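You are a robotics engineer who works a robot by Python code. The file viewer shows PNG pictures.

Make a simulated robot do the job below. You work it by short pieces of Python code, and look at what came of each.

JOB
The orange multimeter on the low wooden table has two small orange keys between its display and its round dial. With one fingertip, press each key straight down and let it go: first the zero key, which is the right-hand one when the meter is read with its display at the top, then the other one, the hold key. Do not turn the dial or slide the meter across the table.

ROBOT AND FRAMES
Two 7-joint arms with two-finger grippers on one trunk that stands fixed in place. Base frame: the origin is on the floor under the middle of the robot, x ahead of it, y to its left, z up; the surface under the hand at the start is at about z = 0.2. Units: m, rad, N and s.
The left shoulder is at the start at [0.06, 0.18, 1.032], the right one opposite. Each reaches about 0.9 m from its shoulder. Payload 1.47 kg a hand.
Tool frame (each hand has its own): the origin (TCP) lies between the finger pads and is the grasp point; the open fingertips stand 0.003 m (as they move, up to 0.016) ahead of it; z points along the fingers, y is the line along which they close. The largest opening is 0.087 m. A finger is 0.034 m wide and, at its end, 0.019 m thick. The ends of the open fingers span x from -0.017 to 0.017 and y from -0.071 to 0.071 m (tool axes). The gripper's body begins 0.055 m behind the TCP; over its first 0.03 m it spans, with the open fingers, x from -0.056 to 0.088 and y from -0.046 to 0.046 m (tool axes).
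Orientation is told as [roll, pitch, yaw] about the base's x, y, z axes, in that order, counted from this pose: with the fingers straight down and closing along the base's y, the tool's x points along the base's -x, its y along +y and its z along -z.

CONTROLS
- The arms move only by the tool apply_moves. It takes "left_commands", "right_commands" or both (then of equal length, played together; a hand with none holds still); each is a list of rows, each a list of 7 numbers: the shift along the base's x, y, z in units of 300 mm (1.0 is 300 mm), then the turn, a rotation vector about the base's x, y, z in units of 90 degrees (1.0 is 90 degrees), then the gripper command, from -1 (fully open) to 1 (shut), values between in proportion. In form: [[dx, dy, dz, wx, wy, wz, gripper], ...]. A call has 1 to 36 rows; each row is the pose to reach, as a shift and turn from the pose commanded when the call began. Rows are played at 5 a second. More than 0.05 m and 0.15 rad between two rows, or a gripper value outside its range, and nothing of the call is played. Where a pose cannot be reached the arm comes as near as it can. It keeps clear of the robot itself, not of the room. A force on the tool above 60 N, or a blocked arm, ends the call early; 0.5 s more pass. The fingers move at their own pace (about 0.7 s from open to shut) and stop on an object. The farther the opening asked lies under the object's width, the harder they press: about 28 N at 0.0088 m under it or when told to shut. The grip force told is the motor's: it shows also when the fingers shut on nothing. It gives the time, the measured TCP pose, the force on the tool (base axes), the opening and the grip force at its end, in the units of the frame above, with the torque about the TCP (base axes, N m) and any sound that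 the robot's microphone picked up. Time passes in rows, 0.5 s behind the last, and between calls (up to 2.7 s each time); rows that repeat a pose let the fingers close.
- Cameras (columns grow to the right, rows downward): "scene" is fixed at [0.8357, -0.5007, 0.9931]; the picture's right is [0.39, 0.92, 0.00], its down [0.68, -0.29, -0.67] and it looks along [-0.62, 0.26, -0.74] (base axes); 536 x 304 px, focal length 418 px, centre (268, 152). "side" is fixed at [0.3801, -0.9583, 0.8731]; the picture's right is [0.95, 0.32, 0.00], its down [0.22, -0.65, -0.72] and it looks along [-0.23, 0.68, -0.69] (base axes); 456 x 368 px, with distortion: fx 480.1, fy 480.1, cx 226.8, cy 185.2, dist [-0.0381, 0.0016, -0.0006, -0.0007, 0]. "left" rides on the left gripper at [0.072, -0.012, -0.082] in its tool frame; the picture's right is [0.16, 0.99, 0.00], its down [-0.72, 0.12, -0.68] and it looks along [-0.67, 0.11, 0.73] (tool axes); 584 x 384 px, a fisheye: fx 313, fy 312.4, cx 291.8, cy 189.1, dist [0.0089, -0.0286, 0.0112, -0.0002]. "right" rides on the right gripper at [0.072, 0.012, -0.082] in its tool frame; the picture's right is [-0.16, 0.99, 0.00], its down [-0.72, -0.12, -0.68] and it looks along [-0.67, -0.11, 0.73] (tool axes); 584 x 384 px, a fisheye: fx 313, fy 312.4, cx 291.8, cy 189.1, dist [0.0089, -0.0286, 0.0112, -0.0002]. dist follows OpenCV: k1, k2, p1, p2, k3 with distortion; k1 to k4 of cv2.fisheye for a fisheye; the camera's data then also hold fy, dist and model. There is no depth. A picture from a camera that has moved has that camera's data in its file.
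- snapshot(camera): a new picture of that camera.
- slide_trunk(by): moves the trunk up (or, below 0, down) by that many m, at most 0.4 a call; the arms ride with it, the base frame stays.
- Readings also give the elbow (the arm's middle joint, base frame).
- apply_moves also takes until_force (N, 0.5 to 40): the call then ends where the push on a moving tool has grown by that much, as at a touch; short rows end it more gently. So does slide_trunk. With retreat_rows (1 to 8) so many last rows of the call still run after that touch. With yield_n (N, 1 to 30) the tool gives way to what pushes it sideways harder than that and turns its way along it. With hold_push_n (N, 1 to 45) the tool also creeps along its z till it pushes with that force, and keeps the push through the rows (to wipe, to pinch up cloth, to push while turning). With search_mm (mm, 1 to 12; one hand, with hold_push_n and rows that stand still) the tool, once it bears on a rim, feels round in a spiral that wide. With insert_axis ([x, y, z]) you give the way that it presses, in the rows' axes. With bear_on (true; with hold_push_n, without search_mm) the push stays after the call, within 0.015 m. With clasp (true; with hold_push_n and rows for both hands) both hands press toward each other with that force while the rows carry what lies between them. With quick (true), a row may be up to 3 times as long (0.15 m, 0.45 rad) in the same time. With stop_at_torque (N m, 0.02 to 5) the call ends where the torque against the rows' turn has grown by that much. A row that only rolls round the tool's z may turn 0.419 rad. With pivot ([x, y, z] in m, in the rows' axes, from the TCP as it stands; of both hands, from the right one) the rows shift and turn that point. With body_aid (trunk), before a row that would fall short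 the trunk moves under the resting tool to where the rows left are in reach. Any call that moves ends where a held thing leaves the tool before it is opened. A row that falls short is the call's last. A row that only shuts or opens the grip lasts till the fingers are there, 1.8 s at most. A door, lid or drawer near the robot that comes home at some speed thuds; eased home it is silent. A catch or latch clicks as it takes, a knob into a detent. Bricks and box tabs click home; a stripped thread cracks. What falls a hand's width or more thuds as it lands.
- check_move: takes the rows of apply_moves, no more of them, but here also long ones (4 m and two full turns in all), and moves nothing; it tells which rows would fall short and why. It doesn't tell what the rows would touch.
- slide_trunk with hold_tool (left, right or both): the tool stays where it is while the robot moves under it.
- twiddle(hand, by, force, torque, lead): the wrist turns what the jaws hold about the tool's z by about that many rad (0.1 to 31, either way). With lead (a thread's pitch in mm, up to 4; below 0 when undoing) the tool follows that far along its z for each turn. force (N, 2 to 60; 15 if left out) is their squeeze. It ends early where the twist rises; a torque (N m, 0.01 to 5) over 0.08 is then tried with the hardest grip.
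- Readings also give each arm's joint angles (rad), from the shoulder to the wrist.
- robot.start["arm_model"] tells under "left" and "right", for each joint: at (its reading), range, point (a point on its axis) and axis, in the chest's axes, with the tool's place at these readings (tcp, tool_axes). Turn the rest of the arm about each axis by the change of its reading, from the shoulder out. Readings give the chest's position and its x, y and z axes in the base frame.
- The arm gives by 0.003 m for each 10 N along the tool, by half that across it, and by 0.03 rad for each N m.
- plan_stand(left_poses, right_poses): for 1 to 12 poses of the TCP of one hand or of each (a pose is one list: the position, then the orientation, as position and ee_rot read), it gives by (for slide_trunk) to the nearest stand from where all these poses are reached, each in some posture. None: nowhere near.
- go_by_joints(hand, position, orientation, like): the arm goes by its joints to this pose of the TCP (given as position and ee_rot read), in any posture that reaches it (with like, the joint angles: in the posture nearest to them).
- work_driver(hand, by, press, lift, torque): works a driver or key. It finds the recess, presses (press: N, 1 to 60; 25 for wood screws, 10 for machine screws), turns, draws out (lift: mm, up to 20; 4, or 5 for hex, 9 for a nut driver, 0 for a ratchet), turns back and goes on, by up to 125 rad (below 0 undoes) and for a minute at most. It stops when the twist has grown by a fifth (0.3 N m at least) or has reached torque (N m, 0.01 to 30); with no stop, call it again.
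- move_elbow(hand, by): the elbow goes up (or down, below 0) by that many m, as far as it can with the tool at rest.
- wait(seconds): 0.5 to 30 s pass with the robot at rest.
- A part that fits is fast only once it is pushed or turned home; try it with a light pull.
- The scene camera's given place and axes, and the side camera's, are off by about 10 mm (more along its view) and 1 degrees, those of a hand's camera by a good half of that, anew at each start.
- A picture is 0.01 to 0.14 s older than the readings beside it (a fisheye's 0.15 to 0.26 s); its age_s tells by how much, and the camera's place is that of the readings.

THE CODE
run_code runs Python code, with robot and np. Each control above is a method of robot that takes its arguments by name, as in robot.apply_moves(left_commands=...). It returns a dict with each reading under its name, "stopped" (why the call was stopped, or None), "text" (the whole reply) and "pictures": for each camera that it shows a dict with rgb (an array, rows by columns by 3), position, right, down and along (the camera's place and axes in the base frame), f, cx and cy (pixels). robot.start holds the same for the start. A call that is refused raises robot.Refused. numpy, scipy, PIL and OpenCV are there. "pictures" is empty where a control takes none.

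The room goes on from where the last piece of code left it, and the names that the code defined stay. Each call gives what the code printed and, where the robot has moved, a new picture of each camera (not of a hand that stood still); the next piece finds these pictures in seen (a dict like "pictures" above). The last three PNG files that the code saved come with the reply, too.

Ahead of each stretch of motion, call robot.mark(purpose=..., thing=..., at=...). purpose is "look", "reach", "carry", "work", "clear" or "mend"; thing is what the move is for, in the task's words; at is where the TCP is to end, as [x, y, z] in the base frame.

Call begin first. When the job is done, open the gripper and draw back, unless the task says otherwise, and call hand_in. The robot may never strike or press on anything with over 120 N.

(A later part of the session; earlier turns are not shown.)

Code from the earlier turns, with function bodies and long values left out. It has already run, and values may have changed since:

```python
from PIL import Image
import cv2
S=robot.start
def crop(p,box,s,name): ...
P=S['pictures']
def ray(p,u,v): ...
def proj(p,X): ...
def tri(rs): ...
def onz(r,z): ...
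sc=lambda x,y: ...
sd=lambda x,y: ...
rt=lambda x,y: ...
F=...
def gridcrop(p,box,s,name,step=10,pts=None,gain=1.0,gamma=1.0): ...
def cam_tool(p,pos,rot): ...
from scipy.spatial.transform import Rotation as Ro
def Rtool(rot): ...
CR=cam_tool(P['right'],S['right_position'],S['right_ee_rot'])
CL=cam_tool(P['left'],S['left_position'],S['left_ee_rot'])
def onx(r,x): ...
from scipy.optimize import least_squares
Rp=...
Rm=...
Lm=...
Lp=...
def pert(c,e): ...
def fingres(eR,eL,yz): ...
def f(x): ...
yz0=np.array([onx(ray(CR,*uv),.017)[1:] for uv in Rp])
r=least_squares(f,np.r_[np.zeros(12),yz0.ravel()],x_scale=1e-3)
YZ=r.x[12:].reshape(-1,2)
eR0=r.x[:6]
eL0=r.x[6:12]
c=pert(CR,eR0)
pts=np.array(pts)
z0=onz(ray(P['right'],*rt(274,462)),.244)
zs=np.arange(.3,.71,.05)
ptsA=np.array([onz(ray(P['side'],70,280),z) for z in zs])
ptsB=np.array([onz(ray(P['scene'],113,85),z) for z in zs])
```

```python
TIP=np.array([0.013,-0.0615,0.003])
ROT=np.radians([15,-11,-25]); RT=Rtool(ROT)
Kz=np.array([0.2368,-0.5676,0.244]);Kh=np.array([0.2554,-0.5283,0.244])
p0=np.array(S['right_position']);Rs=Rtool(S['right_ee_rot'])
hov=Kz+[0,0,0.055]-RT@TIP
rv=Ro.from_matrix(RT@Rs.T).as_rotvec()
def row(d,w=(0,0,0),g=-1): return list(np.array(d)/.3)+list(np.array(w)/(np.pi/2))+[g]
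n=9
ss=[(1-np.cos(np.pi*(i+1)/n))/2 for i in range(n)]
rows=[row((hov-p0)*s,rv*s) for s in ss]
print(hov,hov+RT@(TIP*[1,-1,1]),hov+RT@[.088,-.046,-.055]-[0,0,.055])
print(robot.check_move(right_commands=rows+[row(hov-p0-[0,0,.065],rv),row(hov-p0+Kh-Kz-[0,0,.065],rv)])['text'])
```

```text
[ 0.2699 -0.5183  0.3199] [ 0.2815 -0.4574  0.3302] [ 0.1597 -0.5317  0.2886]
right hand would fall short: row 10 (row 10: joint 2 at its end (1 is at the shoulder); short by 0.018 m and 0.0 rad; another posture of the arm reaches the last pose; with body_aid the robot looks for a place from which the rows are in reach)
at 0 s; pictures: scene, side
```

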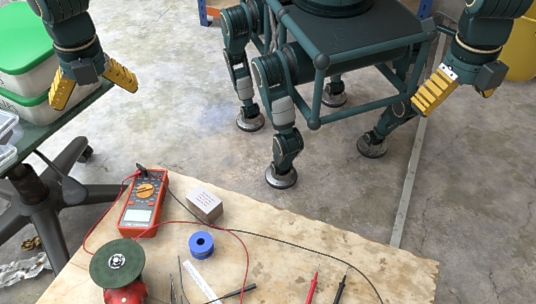

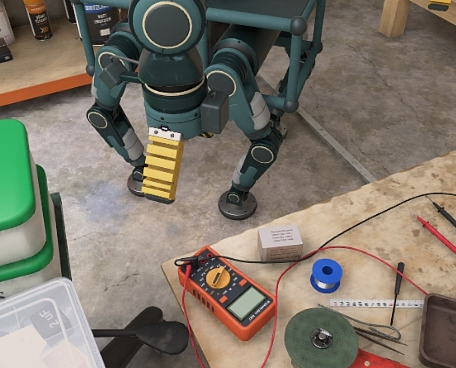

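```python
def chk(rot,dz,depth=.01):
    RT=Rtool(np.radians(rot)); hov=Kz+[0,0,0.055+dz]-RT@TIP
    rv=Ro.from_matrix(RT@Rs.T).as_rotvec()
    rows=[row((hov-p0)*s,rv*s) for s in ss]
    rows+=[row(hov-p0-[0,0,h],rv) for h in(.02,.04,.055,.055+depth,.04)]+[row(hov-p0+Kh-Kz-[0,0,h],rv) for h in (.04,.055+depth)]
    print(rot,dz,robot.check_move(right_commands=rows)['text'][:330])
chk([15,-11,-25],0);chk([15,-11,-25],.03);chk([15,-11,-25],.03,.02);chk([10,-11,-25],0);chk([10,-11,-25],.03,.025);chk([8,-11,-25],0)
```

```text
[15, -11, -25] 0 right hand would fall short: row 12, 13 (row 12: joint 2 at its end (1 is at the shoulder); short by 0.007 m and 0.0 rad; another posture of the arm reaches the last pose; with body_aid the robot looks for a place from which the rows are in reach)
[15, -11, -25] 0.03 every row is in reach
[15, -11, -25] 0.03 every row is in reach
[10, -11, -25] 0 right hand would fall short: row 13 (row 13: joint 2 at its end (1 is at the shoulder); short by 0.012 m and 0.0 rad; another posture of the arm reaches the last pose; with body_aid the robot looks for a place from which the rows are in reach)
[10, -11, -25] 0.03 every row is in reach
[8, -11, -25] 0 right hand would fall short: row 13 (row 13: joint 2 at its end (1 is at the shoulder); short by 0.01 m and 0.0 rad; another posture of the arm reaches the last pose; with body_aid the robot looks for a place from which the rows are in reach)
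at 0 s; pictures: scene, side
```

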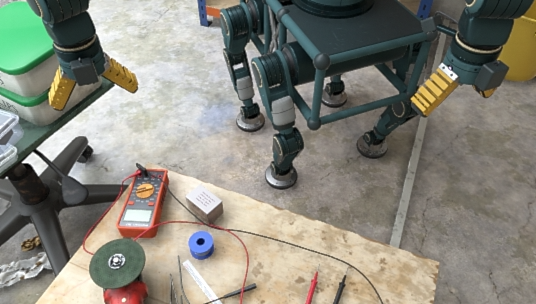

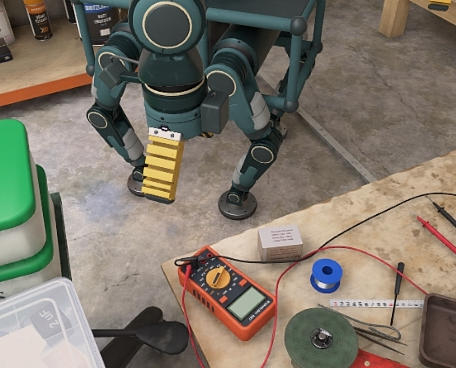

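```python
hov=Kz+[0,0,0.05]-RT@TIP
robot.mark(purpose='reach',thing='zero key of the multimeter',at=[float(v) for v in hov])
a1=robot.slide_trunk(by=-0.03); print(a1['text'])
p1=np.array(a1['right_position']);R1=Rtool(a1['right_ee_rot'])
rv=Ro.from_matrix(RT@R1.T).as_rotvec()
n=8;ss=[(1-np.cos(np.pi*(i+1)/n))/2 for i in range(n)]
a2=robot.apply_moves(right_commands=[row((hov-p1)*s,rv*s) for s in ss]);print(hov,ROT,a2['text'])
```

```text
t: 1.1
left_position: [0.4654, -0.0157, 0.501]
left_ee_rot: [0.0, 0.001, 0.002]
left_wrist_force: [0.0, -0.5, -0.6]
left_ft_torque: [-0.01, -0.01, 0.0]
left_gripper_width: 0.0868
left_gripper_force: 0.1
left_joint angles: [-0.471, 1.58, -0.312, 1.58, -0.009, 0.14, 0.459]
left_elbow: [0.3891, 0.0207, 1.0208]
right_position: [0.1874, -0.5607, 0.4682]
right_ee_rot: [0.0, 0.0, -0.001]
right_wrist_force: [0.2, 0.3, -0.2]
right_ft_torque: [-0.01, -0.01, -0.03]
right_gripper_width: 0.0866
right_gripper_force: 0.1
right_joint angles: [0.974, 1.227, -0.449, 1.655, -1.447, -0.257, 0.417]
right_elbow: [0.2468, -0.4957, 0.987]
trunk travel left (down, up): [-0.002, 0.228]
chest position: [0.0296, -0.0004, 1.005]
chest axes: [[1.0, 0.0, -0.0001], [0.0, 1.0, 0.0001], [0.0001, -0.0001, 1.0]]
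[ 0.2699 -0.5183  0.3149] [ 0.2618 -0.192  -0.4363] t: 3.1
left_position: [0.4653, -0.0155, 0.5009]
left_ee_rot: [0.0, 0.001, 0.002]
left_wrist_force: [-0.1, 0.2, 1.0]
left_ft_torque: [0.0, 0.01, -0.01]
left_gripper_width: 0.0868
left_gripper_force: 0.0
left_joint angles: [-0.471, 1.58, -0.312, 1.58, -0.009, 0.138, 0.459]
left_elbow: [0.3897, 0.0208, 1.0217]
right_position: [0.2701, -0.5189, 0.3152]
right_ee_rot: [0.264, -0.19, -0.437]
right_wrist_force: [-0.4, -0.4, -0.6]
right_ft_torque: [-0.01, 0.03, 0.0]
right_gripper_width: 0.0866
right_gripper_force: 0.1
right_joint angles: [1.063, 1.696, -0.394, 1.021, -1.695, -0.517, 1.216]
right_elbow: [0.2205, -0.4521, 0.8224]
right joints allow a turn about the tool's z of: [1.745, -4.712]
trunk travel left (down, up): [-0.002, 0.228]
chest position: [0.0295, -0.0003, 1.0049]
chest axes: [[1.0, 0.0, 0.0], [0.0, 1.0, 0.0], [0.0, 0.0, 1.0]]
at 3 s; pictures: scene, right, left, side
```

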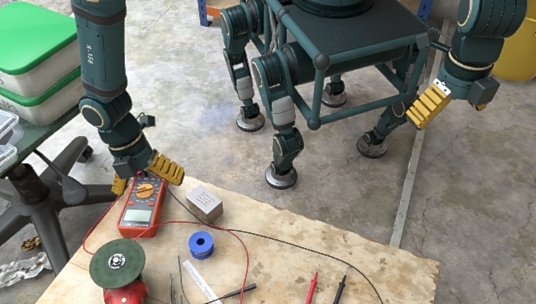

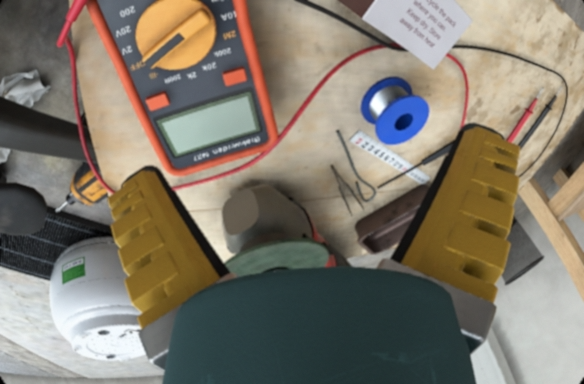

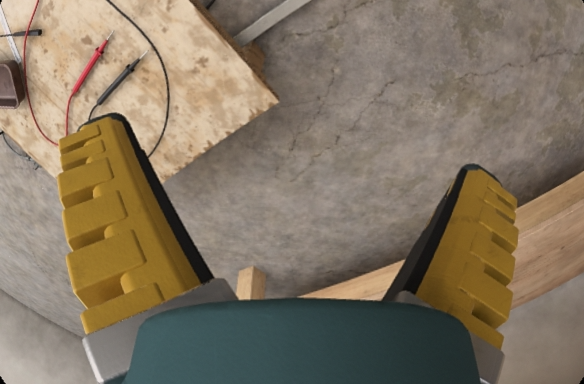

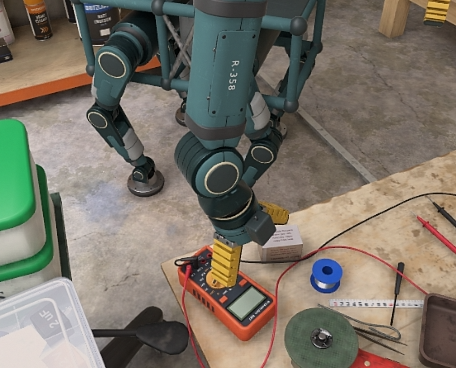

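```python
H=dict(seen)
gridcrop(H['right'],(125,0,285,185),6,'a.png')
gridcrop(H['scene'],(100,135,200,240),9,'b.png')
gridcrop(H['side'],(185,190,300,345),7,'c.png')
print({k:v for k,v in H['right'].items() if k!='rgb'})
```

```text
{'position': array([ 0.1874, -0.4913,  0.3821]), 'right': array([0.5015, 0.8174, 0.2833]), 'down': array([ 0.4147, -0.5146,  0.7504]), 'along': array([ 0.7592, -0.2588, -0.597 ]), 'f': 313.0, 'cx': 291.8, 'cy': 189.1, 'fy': 312.4, 'dist': array([ 0.0089, -0.0286,  0.0112, -0.0002]), 'model': 'fisheye', 'age_s': 0.228}
at 3 s; pictures: a.png, b.png, c.png
```

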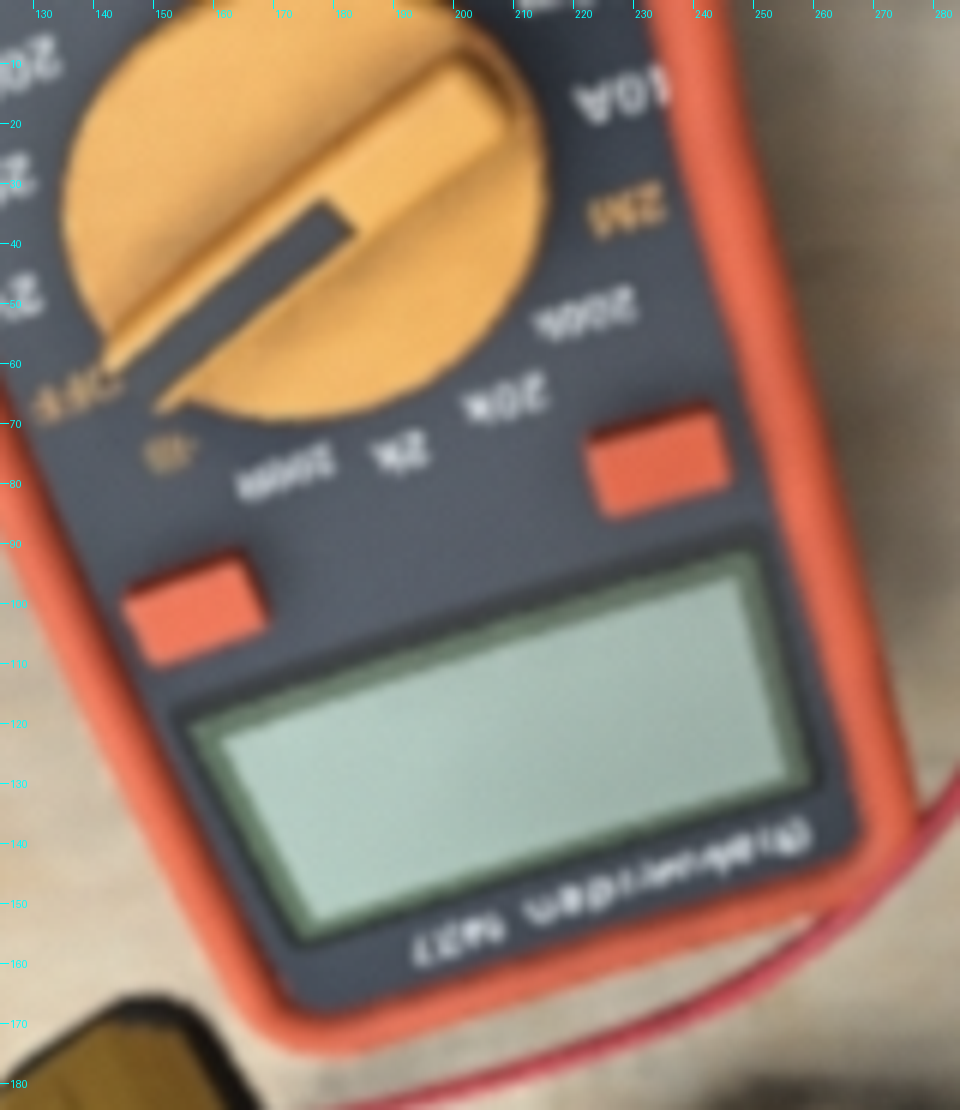

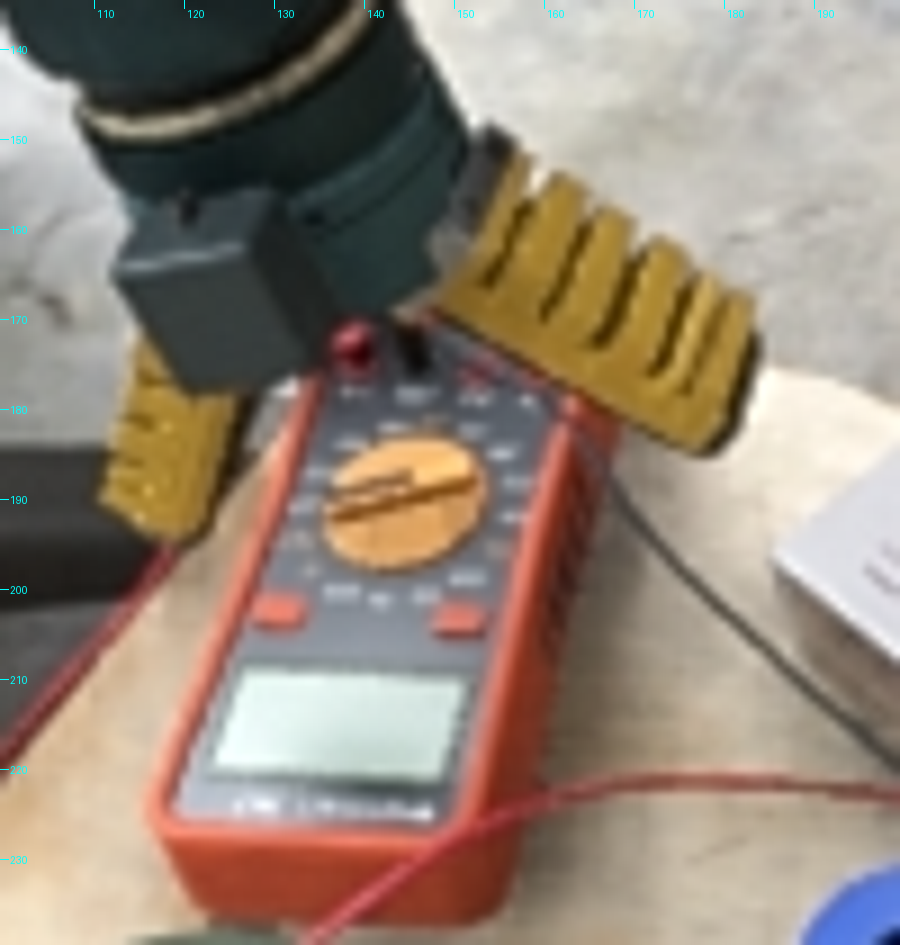

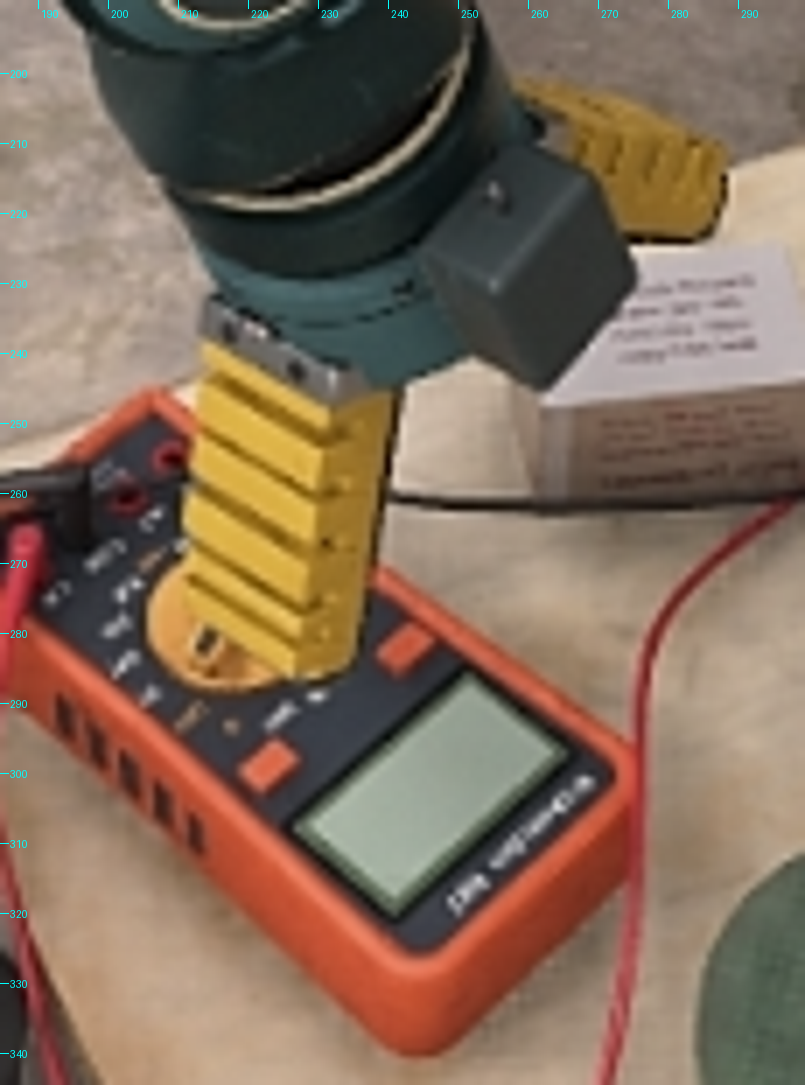

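```python
def uvf(x0,y0,s): return lambda x,y:(x0+x/s-.5,y0+y/s-.5)
h1=uvf(125,0,6)
poses={'0':(np.array(S['right_position']),Rtool(S['right_ee_rot'])),'1':(np.array(a2['right_position']),Rtool(a2['right_ee_rot']))}
print(cam_tool(H['right'],a2['right_position'],a2['right_ee_rot'])['position'])
obs={}
for n_,(a,b,c) in F.items():
    if n_=='dial':continue
    obs[n_]={'scene':sc(*a),'side':sd(*b),'0':rt(*c)}
for n_,uv in dict(zero=(196,612),hold=(659,466),d1=(221,741),d2=(738,577),d3=(787,774),d4=(316,923)).items(): obs[n_]['1']=h1(*uv)
obs['ridge']={'scene':sc(411,341),'side':sd(393,265),'0':rt(497,331),'1':h1(341,215)}
gridcrop(H['right'],(330,0,480,220),5,'a.png')
gridcrop(P['right'],(320,40,460,220),6,'b.png')
im1=Image.fromarray(P['scene']['rgb']).crop((175,175,245,275)).resize((560,800),Image.BICUBIC)
im2=Image.fromarray(P['side']['rgb']).crop((250,210,350,310)).resize((800,800),Image.BICUBIC)
im=Image.new('RGB',(1360,800));im.paste(im1,(0,0));im.paste(im2,(560,0));im.save('c.png')
```

```text
[ 0.0724  0.0118 -0.0818]
at 3 s; pictures: a.png, b.png, c.png
```

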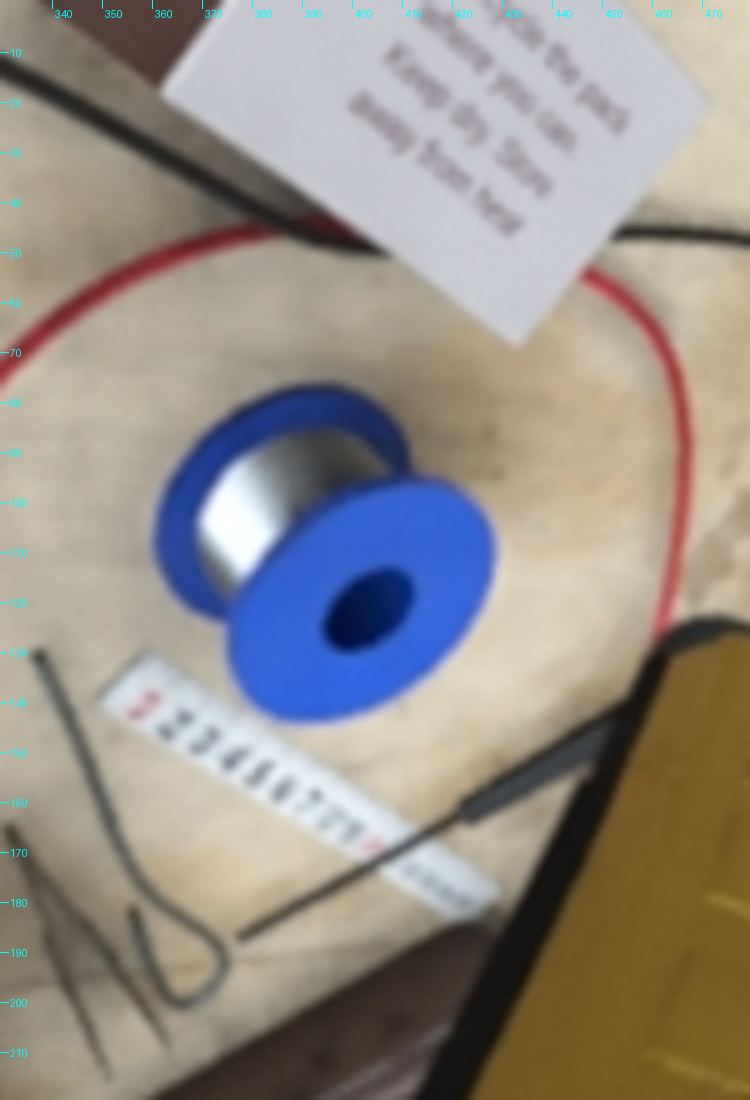

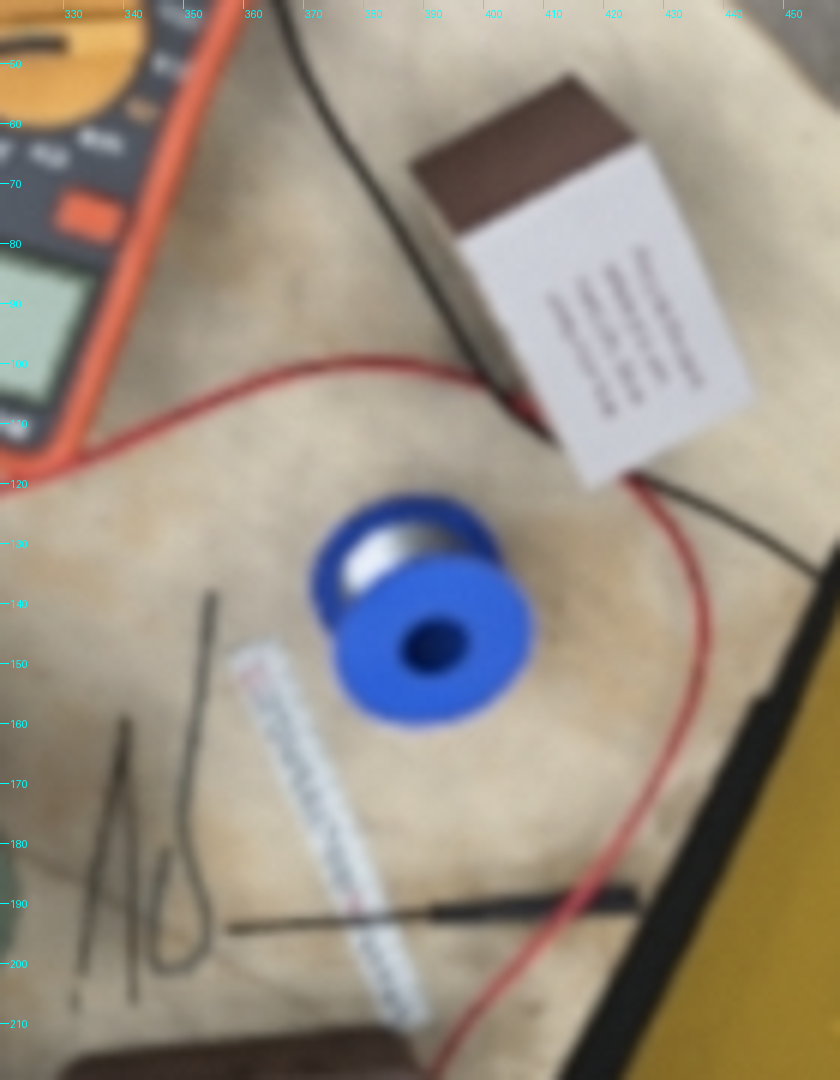

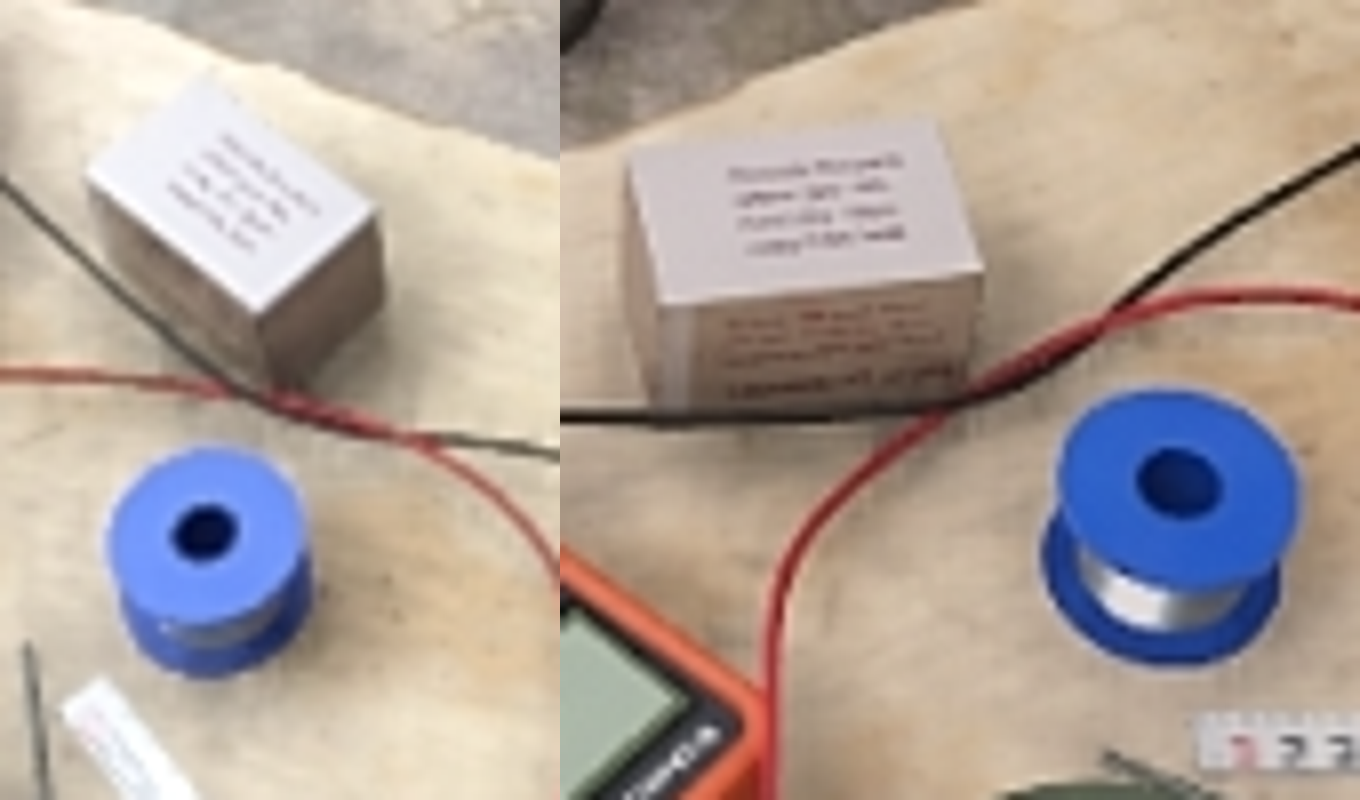

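```python
A=uvf(330,0,5);B=uvf(320,40,6);C=uvf(175,175,8);D=uvf(250-70,210,8)
for n_,(a,b,c,d) in dict(b1=((161,94),(456,240),(85,178),(660,304)),b2=((517,347),(590,492),(257,314),(983,270)),b3=((711,101),(757,399),(377,207),(933,116)),
  spool=((369,609),(435,646),(206,532),(1180,483)),wire=((38,654),(211,593),(27,645),(1108,755))).items():
    obs[n_]={'1':A(*a),'0':B(*b),'scene':C(*c),'side':D(*d)}
obs['sdtip']={'1':A(240,938),'0':B(228,930)}
obs['sdh']={'1':A(466,813),'0':B(431,914)}
obs['b4']={'0':B(644,140),'scene':C(205,75),'side':D(628,152)}
CRn=dict(CR);CRn['position']=np.array([.072,.012,-.082]);CR=CRn
def camw(c,pos,R):
    q=dict(c);q['position']=pos+R@c['position']
    for k in('right','down','along'): q[k]=R@c[k]
    return q
E=uvf(120,90,8);G=uvf(185,190,7);J=uvf(35,30,8);M=uvf(100,135,9)
# (cam,pose,feature,sx,sy,uv)
fobs=[('side','0',0,1,-1,E(172,815)),('side','0',0,-1,-1,E(396,868)),('side','0',1,1,-1,E(185,685)),('side','0',1,-1,-1,E(421,737)),
('side','0',4,1,-1,E(222,432)),('side','0',4,-1,-1,E(461,483)),
('side','1',1,1,-1,G(183,528)),('side','1',1,-1,-1,G(311,603)),('side','1',4,1,-1,G(201,378)),('side','1',4,-1,-1,G(327,450)),('side','1',0,1,-1,G(186,605)),('side','1',0,-1,-1,G(297,676)),
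('scene','1',0,-1,-1,M(98,497)),('scene','0',0,-1,-1,J(125,603)),('scene','0',0,-1,1,J(827,430))]
tobs=[('scene','0',-1,J(200,642)),('scene','0',1,J(790,503)),('scene','1',-1,M(180,546)),('scene','1',1,M(708,457))]
def solve(spanw=.0005):
    names=list(obs);pk=list(poses)
    def un(x):
        e=x[:24].reshape(4,6);i=24
        pe=x[i:i+6*len(pk)].reshape(-1,6);i+=6*len(pk)
        yz=x[i:i+22].reshape(-1,2);i+=22
        tip=x[i:i+3];i+=3
        X=x[i:].reshape(-1,3)
        ps={k:(poses[k][0]+pe[j,:3],Ro.from_rotvec(pe[j,3:]).as_matrix()@poses[k][1]) for j,k in enumerate(pk)}
        cams={k:camw(pert(CR,e[0]),*ps[k]) for k in pk}
        cams['scene']=pert(P['scene'],e[2]);cams['side']=pert(P['side'],e[3])
        return e,pe,yz,tip,X,ps,cams
    def f(x):
        e,pe,yz,tip,X,ps,cams=un(x);r=[]
        for c in cams:
            idx=[i for i,n_ in enumerate(names) if c in obs[n_]]
            if idx: r.append(((proj(cams[c],X[idx])-[obs[names[i]][c] for i in idx])/.4).ravel())
        for c,k,i,sx,sy,uv in fobs: r.append((proj(cams[c],ps[k][0]+ps[k][1]@[.017*sx,sy*yz[i,0],yz[i,1]])[0]-uv)/.5)
        for c,k,sy,uv in tobs: r.append((proj(cams[c],ps[k][0]+ps[k][1]@(tip*[-1,sy,1]))[0]-uv)/[1.2,.6])
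        r.append((proj(pert(CR,e[0]),[tip,tip*[1,-1,1]])-[(471,123),(149,165.5)]).ravel()/[3,1.5,3,1.5])
        r+=[fingres(e[0],e[1],yz)/.6,(e[:2]/([.005]*3+[.009]*3)).ravel(),(e[2:]/([.01]*3+[.017]*3)).ravel(),(pe/([.0005]*3+[.0015]*3)).ravel(),[(yz[0,0]-.071)/spanw,(tip[2]-.0025)/.001]]
        return np.concatenate(r)
    c0={k:camw(CR,*poses[k]) for k in pk};c0.update(scene=P['scene'],side=P['side'])
    X0=np.array([tri([ray(c0[c],*uv) for c,uv in obs[n_].items()])[0] for n_ in names])
    x0=np.r_[eR0,eL0,np.zeros(12+6*len(pk)),YZ.ravel(),[.013,.0615,.003],X0.ravel()]
    r=least_squares(f,x0,x_scale=1e-3,loss='soft_l1',f_scale=2,max_nfev=30)
    e,pe,yz,tip,X,ps,cams=un(r.x)
    print('rms',np.sqrt(np.mean(r.fun**2)),'max',abs(r.fun).max());print(e);print(pe);print('rib',yz[0],'tip',tip)
    W=dict(zip(names,X))
    for n_ in('zero','hold','d1','d2','d3','d4','ridge','b1','b2','b3'):print(n_,W[n_])
    k=pk[-1];tw=ps[k][0]+ps[k][1]@(tip*[1,-1,1]);print('tip world',tw,'to zero',W['zero']-tw)
    return dict(e=e,tip=tip,W=W,ps=ps,cams=cams,tw=tw)
sol=solve();sol2=solve(.005)
```

```text
rms 0.7777196251983985 max 4.992405593047394
[[ 0.0046 -0.0047 -0.0073  0.0092 -0.0053  0.0159]
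 [-0.0061  0.0001  0.0035  0.0036 -0.0114 -0.0051]
 [-0.0023 -0.004  -0.0083  0.0047 -0.0056  0.0034]
 [-0.003   0.0033  0.0049 -0.0069  0.0042 -0.0076]]
[[ 0.0006  0.0001 -0.0001  0.0003 -0.0013 -0.0003]
 [-0.0005 -0.0001  0.0001 -0.      0.0005  0.0003]]
rib [ 0.0735 -0.0168] tip [0.0146 0.0629 0.002 ]
zero [ 0.2384 -0.571   0.2412]
hold [ 0.2576 -0.5319  0.2411]
d1 [ 0.2507 -0.5817  0.2389]
d2 [ 0.2729 -0.5341  0.2399]
d3 [ 0.2979 -0.5459  0.2379]
d4 [ 0.2751 -0.5941  0.2375]
ridge [ 0.2181 -0.5328  0.2499]
b1 [ 0.2699 -0.4588  0.2449]
b2 [ 0.3319 -0.4283  0.2452]
b3 [ 0.3118 -0.3887  0.2449]
tip world [ 0.2342 -0.569   0.2946] to zero [ 0.0042 -0.002  -0.0534]
rms 0.7109532617781422 max 3.038968034012406
[[ 0.0054 -0.0046 -0.0072  0.0094 -0.007   0.0161]
 [-0.0055 -0.0001  0.0037  0.0035 -0.0129 -0.0052]
 [ 0.002  -0.003  -0.0075  0.0044 -0.0035  0.0044]
 [-0.002  -0.0003  0.0054 -0.0042  0.0044 -0.0075]]
[[ 0.0003  0.0001  0.0001  0.0004 -0.0014 -0.0002]
 [-0.0003 -0.0001 -0.0001 -0.0002  0.0006  0.0003]]
rib [ 0.0744 -0.0159] tip [0.0152 0.0631 0.0022]
zero [ 0.2385 -0.5711  0.2399]
hold [ 0.2579 -0.5317  0.2399]
d1 [ 0.2509 -0.5819  0.2377]
d2 [ 0.2732 -0.5341  0.2387]
d3 [ 0.2984 -0.5459  0.2368]
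d4 [ 0.2754 -0.5944  0.2364]
ridge [ 0.2181 -0.5326  0.2486]
b1 [ 0.2702 -0.4583  0.2438]
b2 [ 0.3324 -0.4276  0.2442]
b3 [ 0.3122 -0.3879  0.2439]
tip world [ 0.2338 -0.5688  0.2941] to zero [ 0.0046 -0.0023 -0.0541]
at 3 s; pictures: none, as the robot has not moved
```

```python
TIP=np.array([0.013,-0.0625,0.003])
Kz=(sol['W']['zero']+sol2['W']['zero'])/2;Kh=(sol['W']['hold']+sol2['W']['hold'])/2
pc,Rc=poses['1']
tgt=Kz+[0,0,.011]-Rc@TIP
d=tgt-pc;print(d)
robot.mark(purpose='reach',thing='zero key of the multimeter',at=[float(v) for v in tgt])
a3=robot.apply_moves(right_commands=[row(d*s) for s in(.2,.55,.85,1)]);print(tgt,a3['text'])
q=robot.snapshot(camera='right')['pictures']['right']
gridcrop(q,(90,30,290,230),5,'a.png')
gridcrop(robot.snapshot(camera='scene')['pictures']['scene'],(100,150,200,240),9,'b.png')
gridcrop(robot.snapshot(camera='side')['pictures']['side'],(185,230,300,345),8,'c.png')
```

```text
[ 0.0018 -0.0021 -0.0423]
[ 0.2719 -0.521   0.2729] t: 4.5
left_position: [0.4653, -0.0155, 0.5008]
left_ee_rot: [0.0, 0.001, 0.002]
left_wrist_force: [-0.2, 1.1, 0.8]
left_ft_torque: [0.04, -0.02, 0.0]
left_gripper_width: 0.0868
left_gripper_force: 0.0
left_joint angles: [-0.471, 1.58, -0.312, 1.58, -0.009, 0.138, 0.459]
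left_elbow: [0.3897, 0.0208, 1.0217]
right_position: [0.2722, -0.5216, 0.2721]
right_ee_rot: [0.264, -0.192, -0.437]
right_wrist_force: [-0.6, 1.2, 0.2]
right_ft_torque: [-0.01, 0.02, 0.02]
right_gripper_width: 0.0866
right_gripper_force: 0.1
right_joint angles: [1.089, 1.89, -0.504, 0.7, -1.785, -0.578, 1.457]
right_elbow: [0.1987, -0.4139, 0.7653]
right joints allow a turn about the tool's z of: [1.571, -4.712]
trunk travel left (down, up): [-0.002, 0.228]
chest position: [0.0295, -0.0003, 1.0049]
chest axes: [[1.0, 0.0, 0.0], [0.0, 1.0, 0.0], [0.0, 0.0, 1.0]]
at 4 s; pictures: scene, right, side, a.png, b.png, c.png
```

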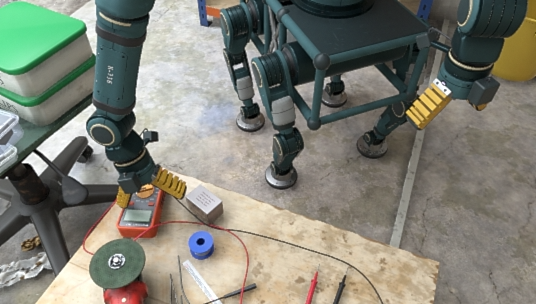

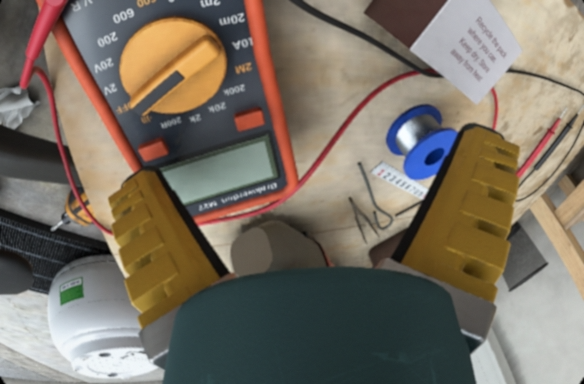

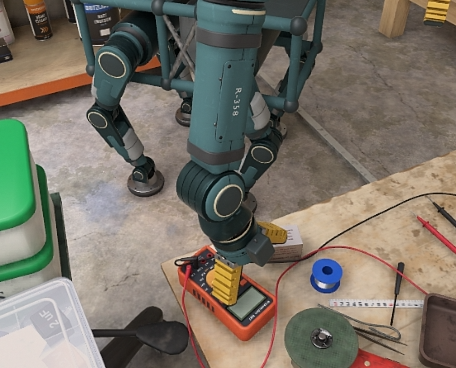

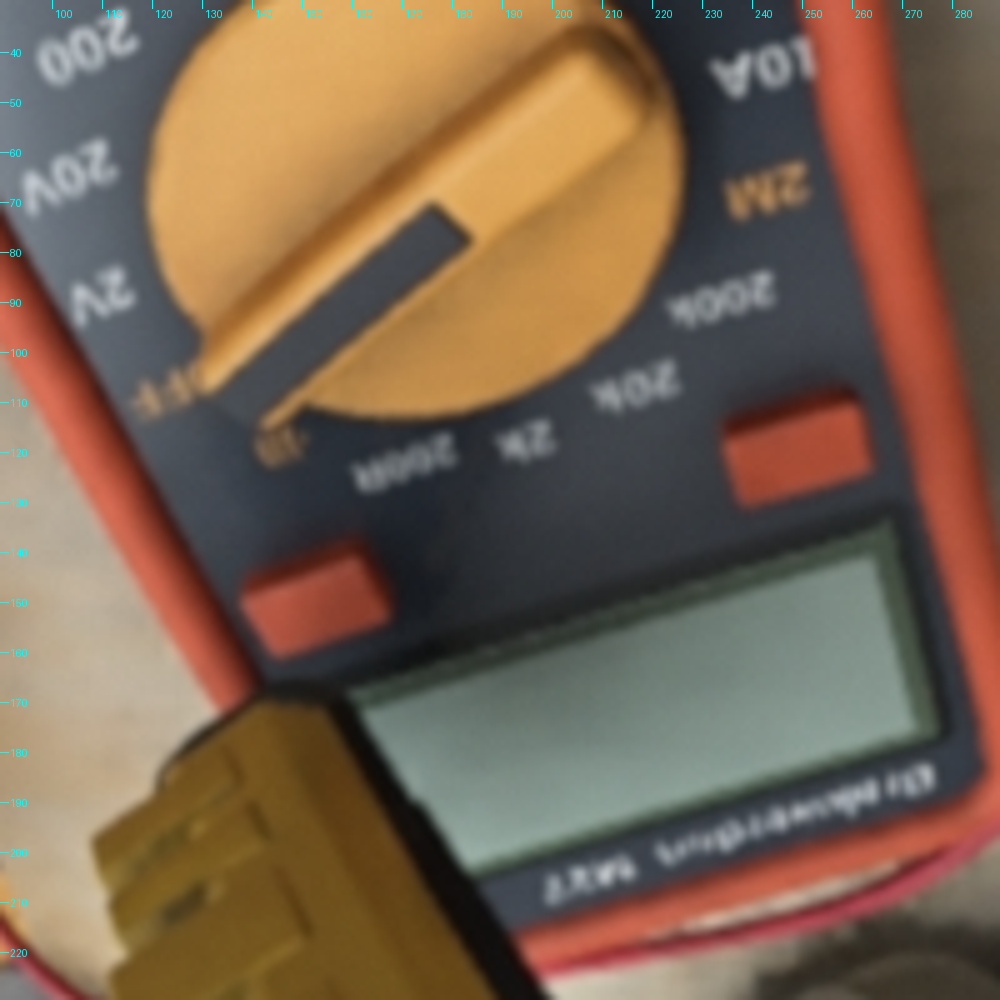

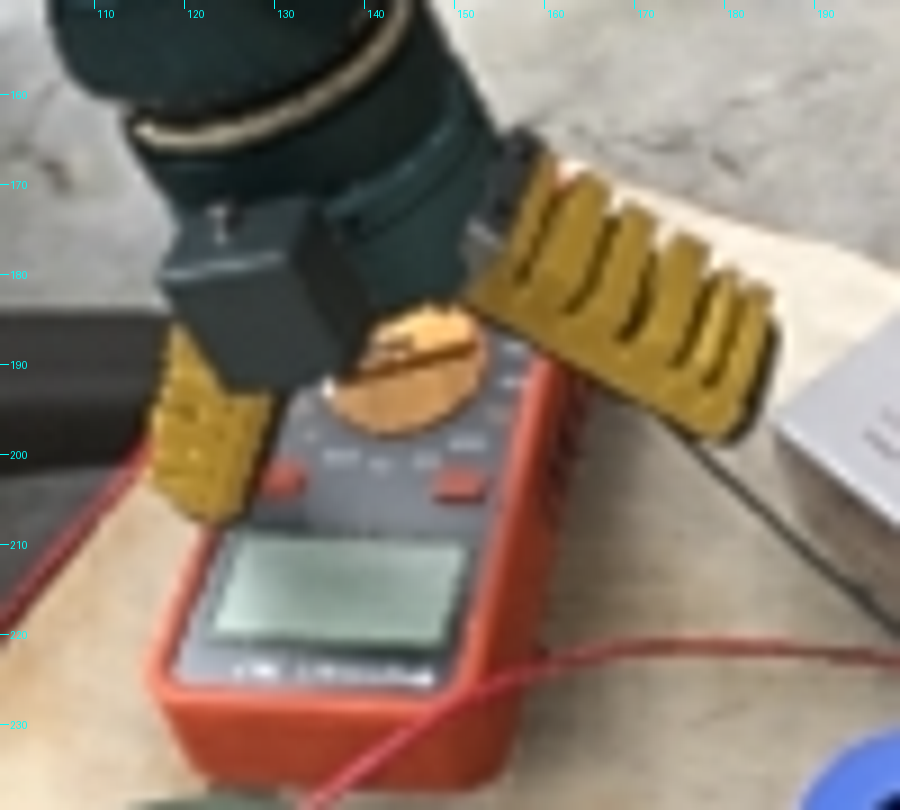

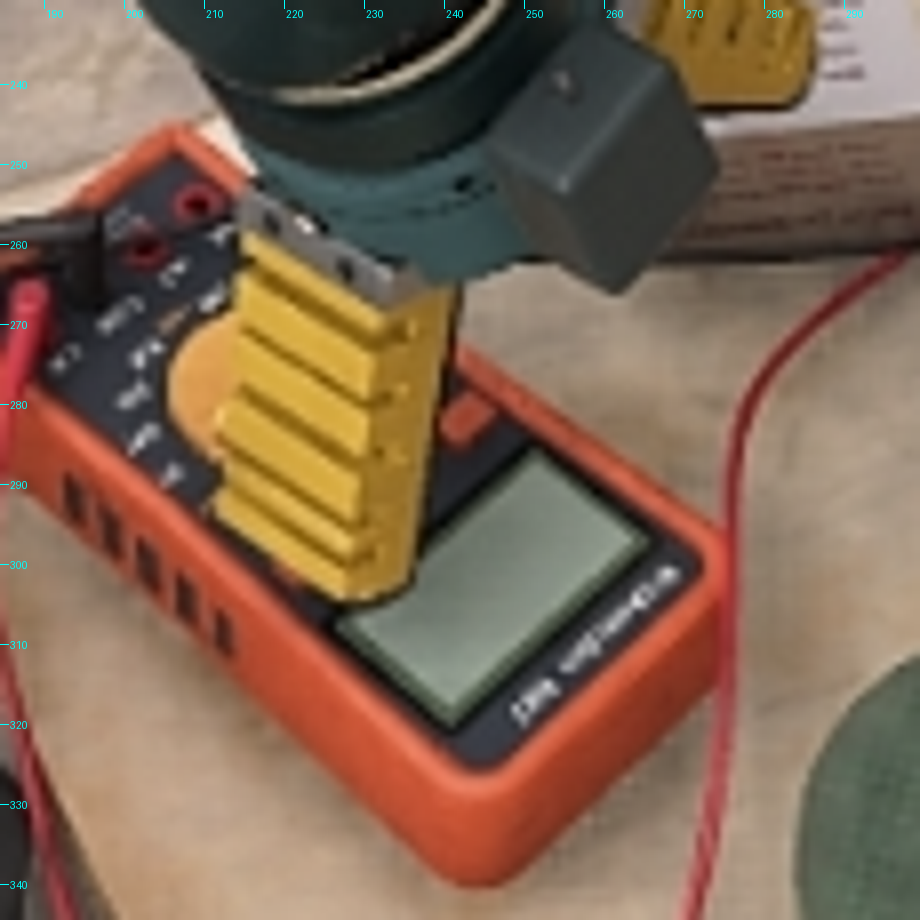

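```python
N=uvf(90,30,5)
poses['2']=(np.array(a3['right_position']),Rtool(a3['right_ee_rot']))
for n_,uv in dict(zero=(316,607),hold=(798,453),d2=(873,556),d3=(915,730),ridge=(452,221)).items(): obs[n_]['2']=N(*uv)
G2=uvf(185,230,8);M2=uvf(100,150,9)
fobs+=[('side','2',1,1,-1,G2(217,417)),('side','2',1,-1,-1,G2(357,502+15)),('side','2',0,1,-1,G2(216,510)),('side','2',0,-1,-1,G2(343,595))]
tobs+=[('scene','2',-1,M2(222,526)),('scene','2',1,M2(725,445))]
sol=solve(.003)
c=sol['cams']['2'];z=sol['W']['zero'][2]
ex=sol['W']['hold']-sol['W']['zero'];ex[2]=0;ex/=np.linalg.norm(ex);el=np.array([ex[1],-ex[0],0])
loc=lambda X:np.array([(X-sol['W']['zero'])@el,(X-sol['W']['zero'])@ex,X[2]-z])*1000
for uv in[(241,598),(354,556),(390,619),(277,660)]:print('key corner',loc(onz(ray(c,*N(*uv)),z)))
print('rim',loc(onz(ray(c,*N(222,628)),z)),loc(onz(ray(c,*N(180,640)),z)))
p_,R_=sol['ps']['2'];print('tip',loc(p_+R_@TIP),loc(sol['tw']))
print(robot.check_move(right_commands=[row([0,0,-h]) for h in(.005,.01,.014,.018,.022)])['text'])
q2=q
```

```text
rms 0.7546702640929969 max 3.8430319140603615
[[ 0.0053 -0.0045 -0.0065  0.0096 -0.0075  0.0163]
 [-0.0056 -0.0001  0.0044  0.0035 -0.0131 -0.0052]
 [-0.0004 -0.0032 -0.0054  0.0038 -0.008   0.004 ]
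 [-0.0025  0.0007  0.0063 -0.0066  0.0017 -0.0064]]
[[ 0.0005 -0.0001  0.0001 -0.     -0.0017 -0.0003]
 [-0.0001 -0.0004 -0.0002 -0.0002  0.0003  0.0002]
 [-0.0003  0.0006  0.0002 -0.0001  0.0004 -0.0001]]
rib [ 0.0742 -0.0154] tip [0.0156 0.0628 0.0022]
zero [ 0.2391 -0.5716  0.2391]
hold [ 0.2586 -0.532   0.2388]
d1 [ 0.2515 -0.5824  0.2368]
d2 [ 0.2738 -0.5345  0.2381]
d3 [ 0.2989 -0.5466  0.2363]
d4 [ 0.2761 -0.5948  0.2355]
ridge [ 0.2186 -0.533   0.2473]
b1 [ 0.2709 -0.4586  0.2429]
b2 [ 0.3331 -0.428   0.2435]
b3 [ 0.3129 -0.3882  0.2431]
tip world [ 0.2358 -0.5705  0.2511] to zero [ 0.0033 -0.0011 -0.012 ]
key corner [-3.6942 -5.7227 -0.    ]
key corner [-3.9534  5.393   0.    ]
key corner [4.0829 5.481  0.    ]
key corner [ 4.3954 -6.0112  0.    ]
rim [-1.2424 -8.878   0.    ] [ -1.5837 -13.0657   0.    ]
tip [-0.7563  0.1194 11.8358] [-3.437  -0.4678 12.0343]
every row is in reach
at 4 s; pictures: scene, side
```

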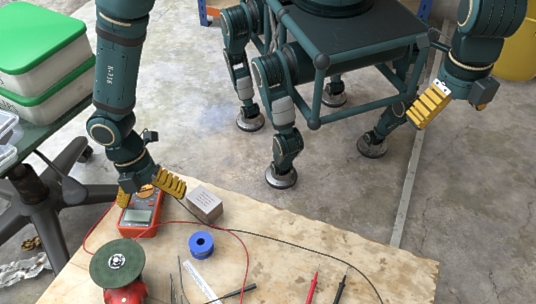

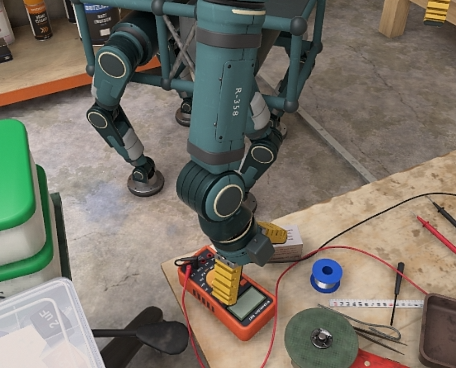

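```python
pc,Rc=poses['2']
off=el*.0008+ex*.0006
def short(a): print({k:a[k] for k in('t','stopped','right_position','right_ee_rot','right_wrist_force','right_ft_torque','right_gripper_width')},[l for l in a['text'].split('\n') if not l.startswith(('left','right_','chest','trunk','t:'))])
robot.mark(purpose='work',thing='zero key of the multimeter',at=[float(v) for v in pc+off-[0,0,.014]])
hs=[.004,.008]+list(np.arange(.009,.0205,.0008))
a4=robot.apply_moves(right_commands=[row(off-[0,0,h]) for h in hs],until_force=6);short(a4)
p4=np.array(a4['right_position'])
robot.mark(purpose='clear',thing='zero key of the multimeter',at=[float(v) for v in p4+[0,0,.018]])
a5=robot.apply_moves(right_commands=[row([0,0,h]) for h in(.008,.018)]);short(a5)
print(a4['pictures'].keys())
gridcrop(a4['pictures']['right'],(100,110,220,220),8,'a.png',gamma=.75)
gridcrop(a4['pictures']['scene'],(100,150,200,240),9,'b.png')
gridcrop(a4['pictures']['side'],(185,230,300,345),8,'c.png')
```

```text
{'t': 6.9, 'stopped': "stopped in row 10 (right hand): the force on the tool changed by as much as was asked; the commanded pose now lies on the row's line, as far along as the tool got", 'right_position': [0.2716, -0.5214, 0.26], 'right_ee_rot': [0.262, -0.187, -0.438], 'right_wrist_force': [-0.1, 0.7, 2.5], 'right_ft_torque': [-0.15, 0.1, -0.04], 'right_gripper_width': 0.0873} ["right joints allow a turn about the tool's z of: [1.396, -4.887]", 'heard: click', "stopped in row 10 (right hand): the force on the tool changed by as much as was asked; the commanded pose now lies on the row's line, as far along as the tool got"]
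{'t': 7.7, 'stopped': None, 'right_position': [0.2729, -0.5211, 0.2777], 'right_ee_rot': [0.263, -0.189, -0.438], 'right_wrist_force': [0.2, 0.1, -0.2], 'right_ft_torque': [-0.04, -0.03, -0.05], 'right_gripper_width': 0.0869} ["right joints allow a turn about the tool's z of: [1.571, -4.712]"]
dict_keys([])
Traceback (most recent call last):
  File "code17", line 12, in <module>
    gridcrop(a4['pictures']['right'],(100,110,220,220),8,'a.png',gamma=.75)
             ~~~~~~~~~~~~~~^^^^^^^^^
KeyError: 'right'
at 8 s; pictures: scene, right, side
```

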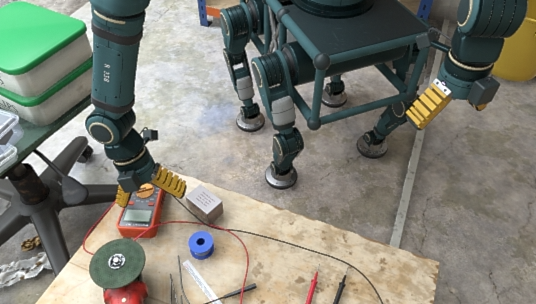

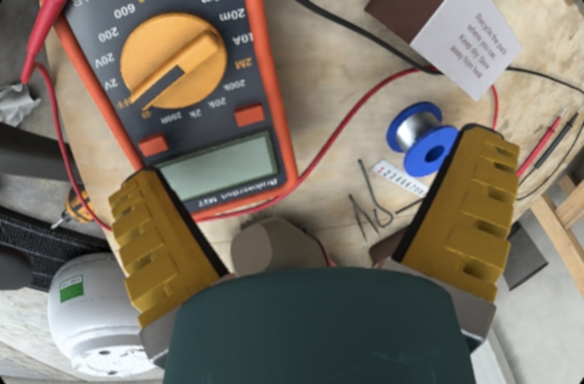

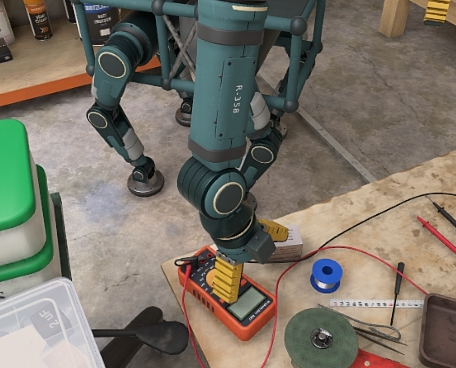

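```python
def camnow(a,pic):
    c=camw(pert(CR,sol['e'][0]),np.array(a['right_position']),Rtool(a['right_ee_rot']));c['rgb']=pic['rgb'];return c
c2=sol['cams']['2'];zr=sol['W']['ridge'][2]
marks=np.array([sol['W'][k] for k in('zero','hold','d2','d3','ridge')]+[onz(ray(c2,*N(*uv)),zr) for uv in[(210,393),(265,425),(432,202),(472,240)]])
c=camnow(a5,seen['right'])
gridcrop(c,(90,10,290,210),5,'a.png',pts=proj(c,marks))
```

```text
at 8 s; pictures: a.png
```

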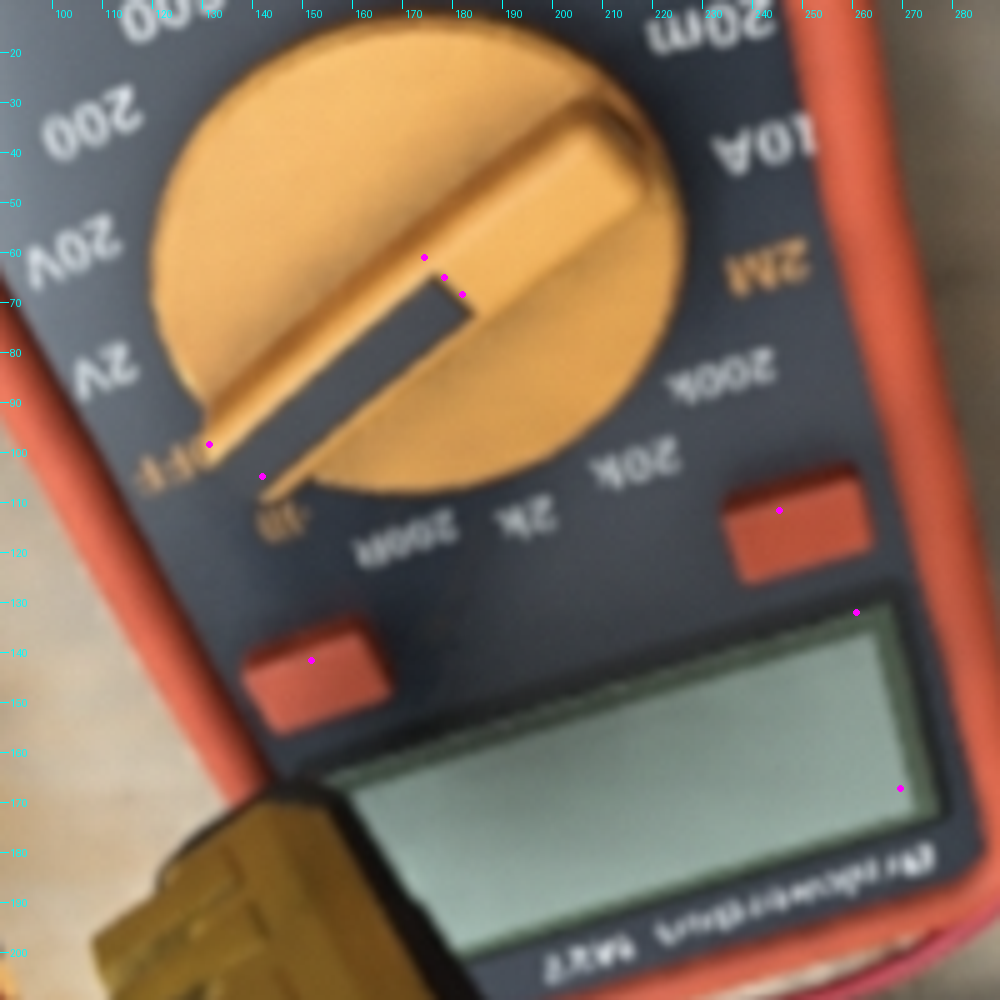

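```python
s5=robot.snapshot(camera='right');print(s5['text'])
for p in (q2,seen['right'],s5['pictures']['right']): print(p['position'],p['along'],p['down'])
def shift(a,b,box):
    x0,y0,x1,y1=box
    f=lambda p:cv2.cvtColor(p['rgb'],cv2.COLOR_RGB2GRAY).astype(np.float32)[y0:y1,x0:x1]
    w=np.eye(2,3,dtype=np.float32)
    cc,w=cv2.findTransformECC(f(a),f(b),w,cv2.MOTION_TRANSLATION,(3,100,1e-6),None,1);return cc,w[:,2]
print(shift(P['side'],seen['side'],(225,312,275,345)),shift(P['scene'],seen['scene'],(114,218,160,238)))
print('meter',shift(q2,s5['pictures']['right'],(225,100,275,145)))
gridcrop(s5['pictures']['right'],(90,10,290,210),5,'a.png',pts=proj(c,marks))
```

```text
taken
[ 0.1894 -0.4943  0.3403] [ 0.761  -0.2584 -0.595 ] [ 0.4139 -0.5128  0.752 ]
[ 0.1914 -0.4934  0.3449] [ 0.76   -0.2597 -0.5958] [ 0.414  -0.5135  0.7517]
[ 0.1914 -0.4934  0.3449] [ 0.76   -0.2597 -0.5958] [ 0.414  -0.5135  0.7517]
(0.9834729691672179, array([-0.0213, -0.0315], dtype=float32)) (0.8192699616776419, array([0.1878, 0.053 ], dtype=float32))
meter (0.9580795723839235, array([-0.093 , -4.4828], dtype=float32))
at 8 s; pictures: a.png
```

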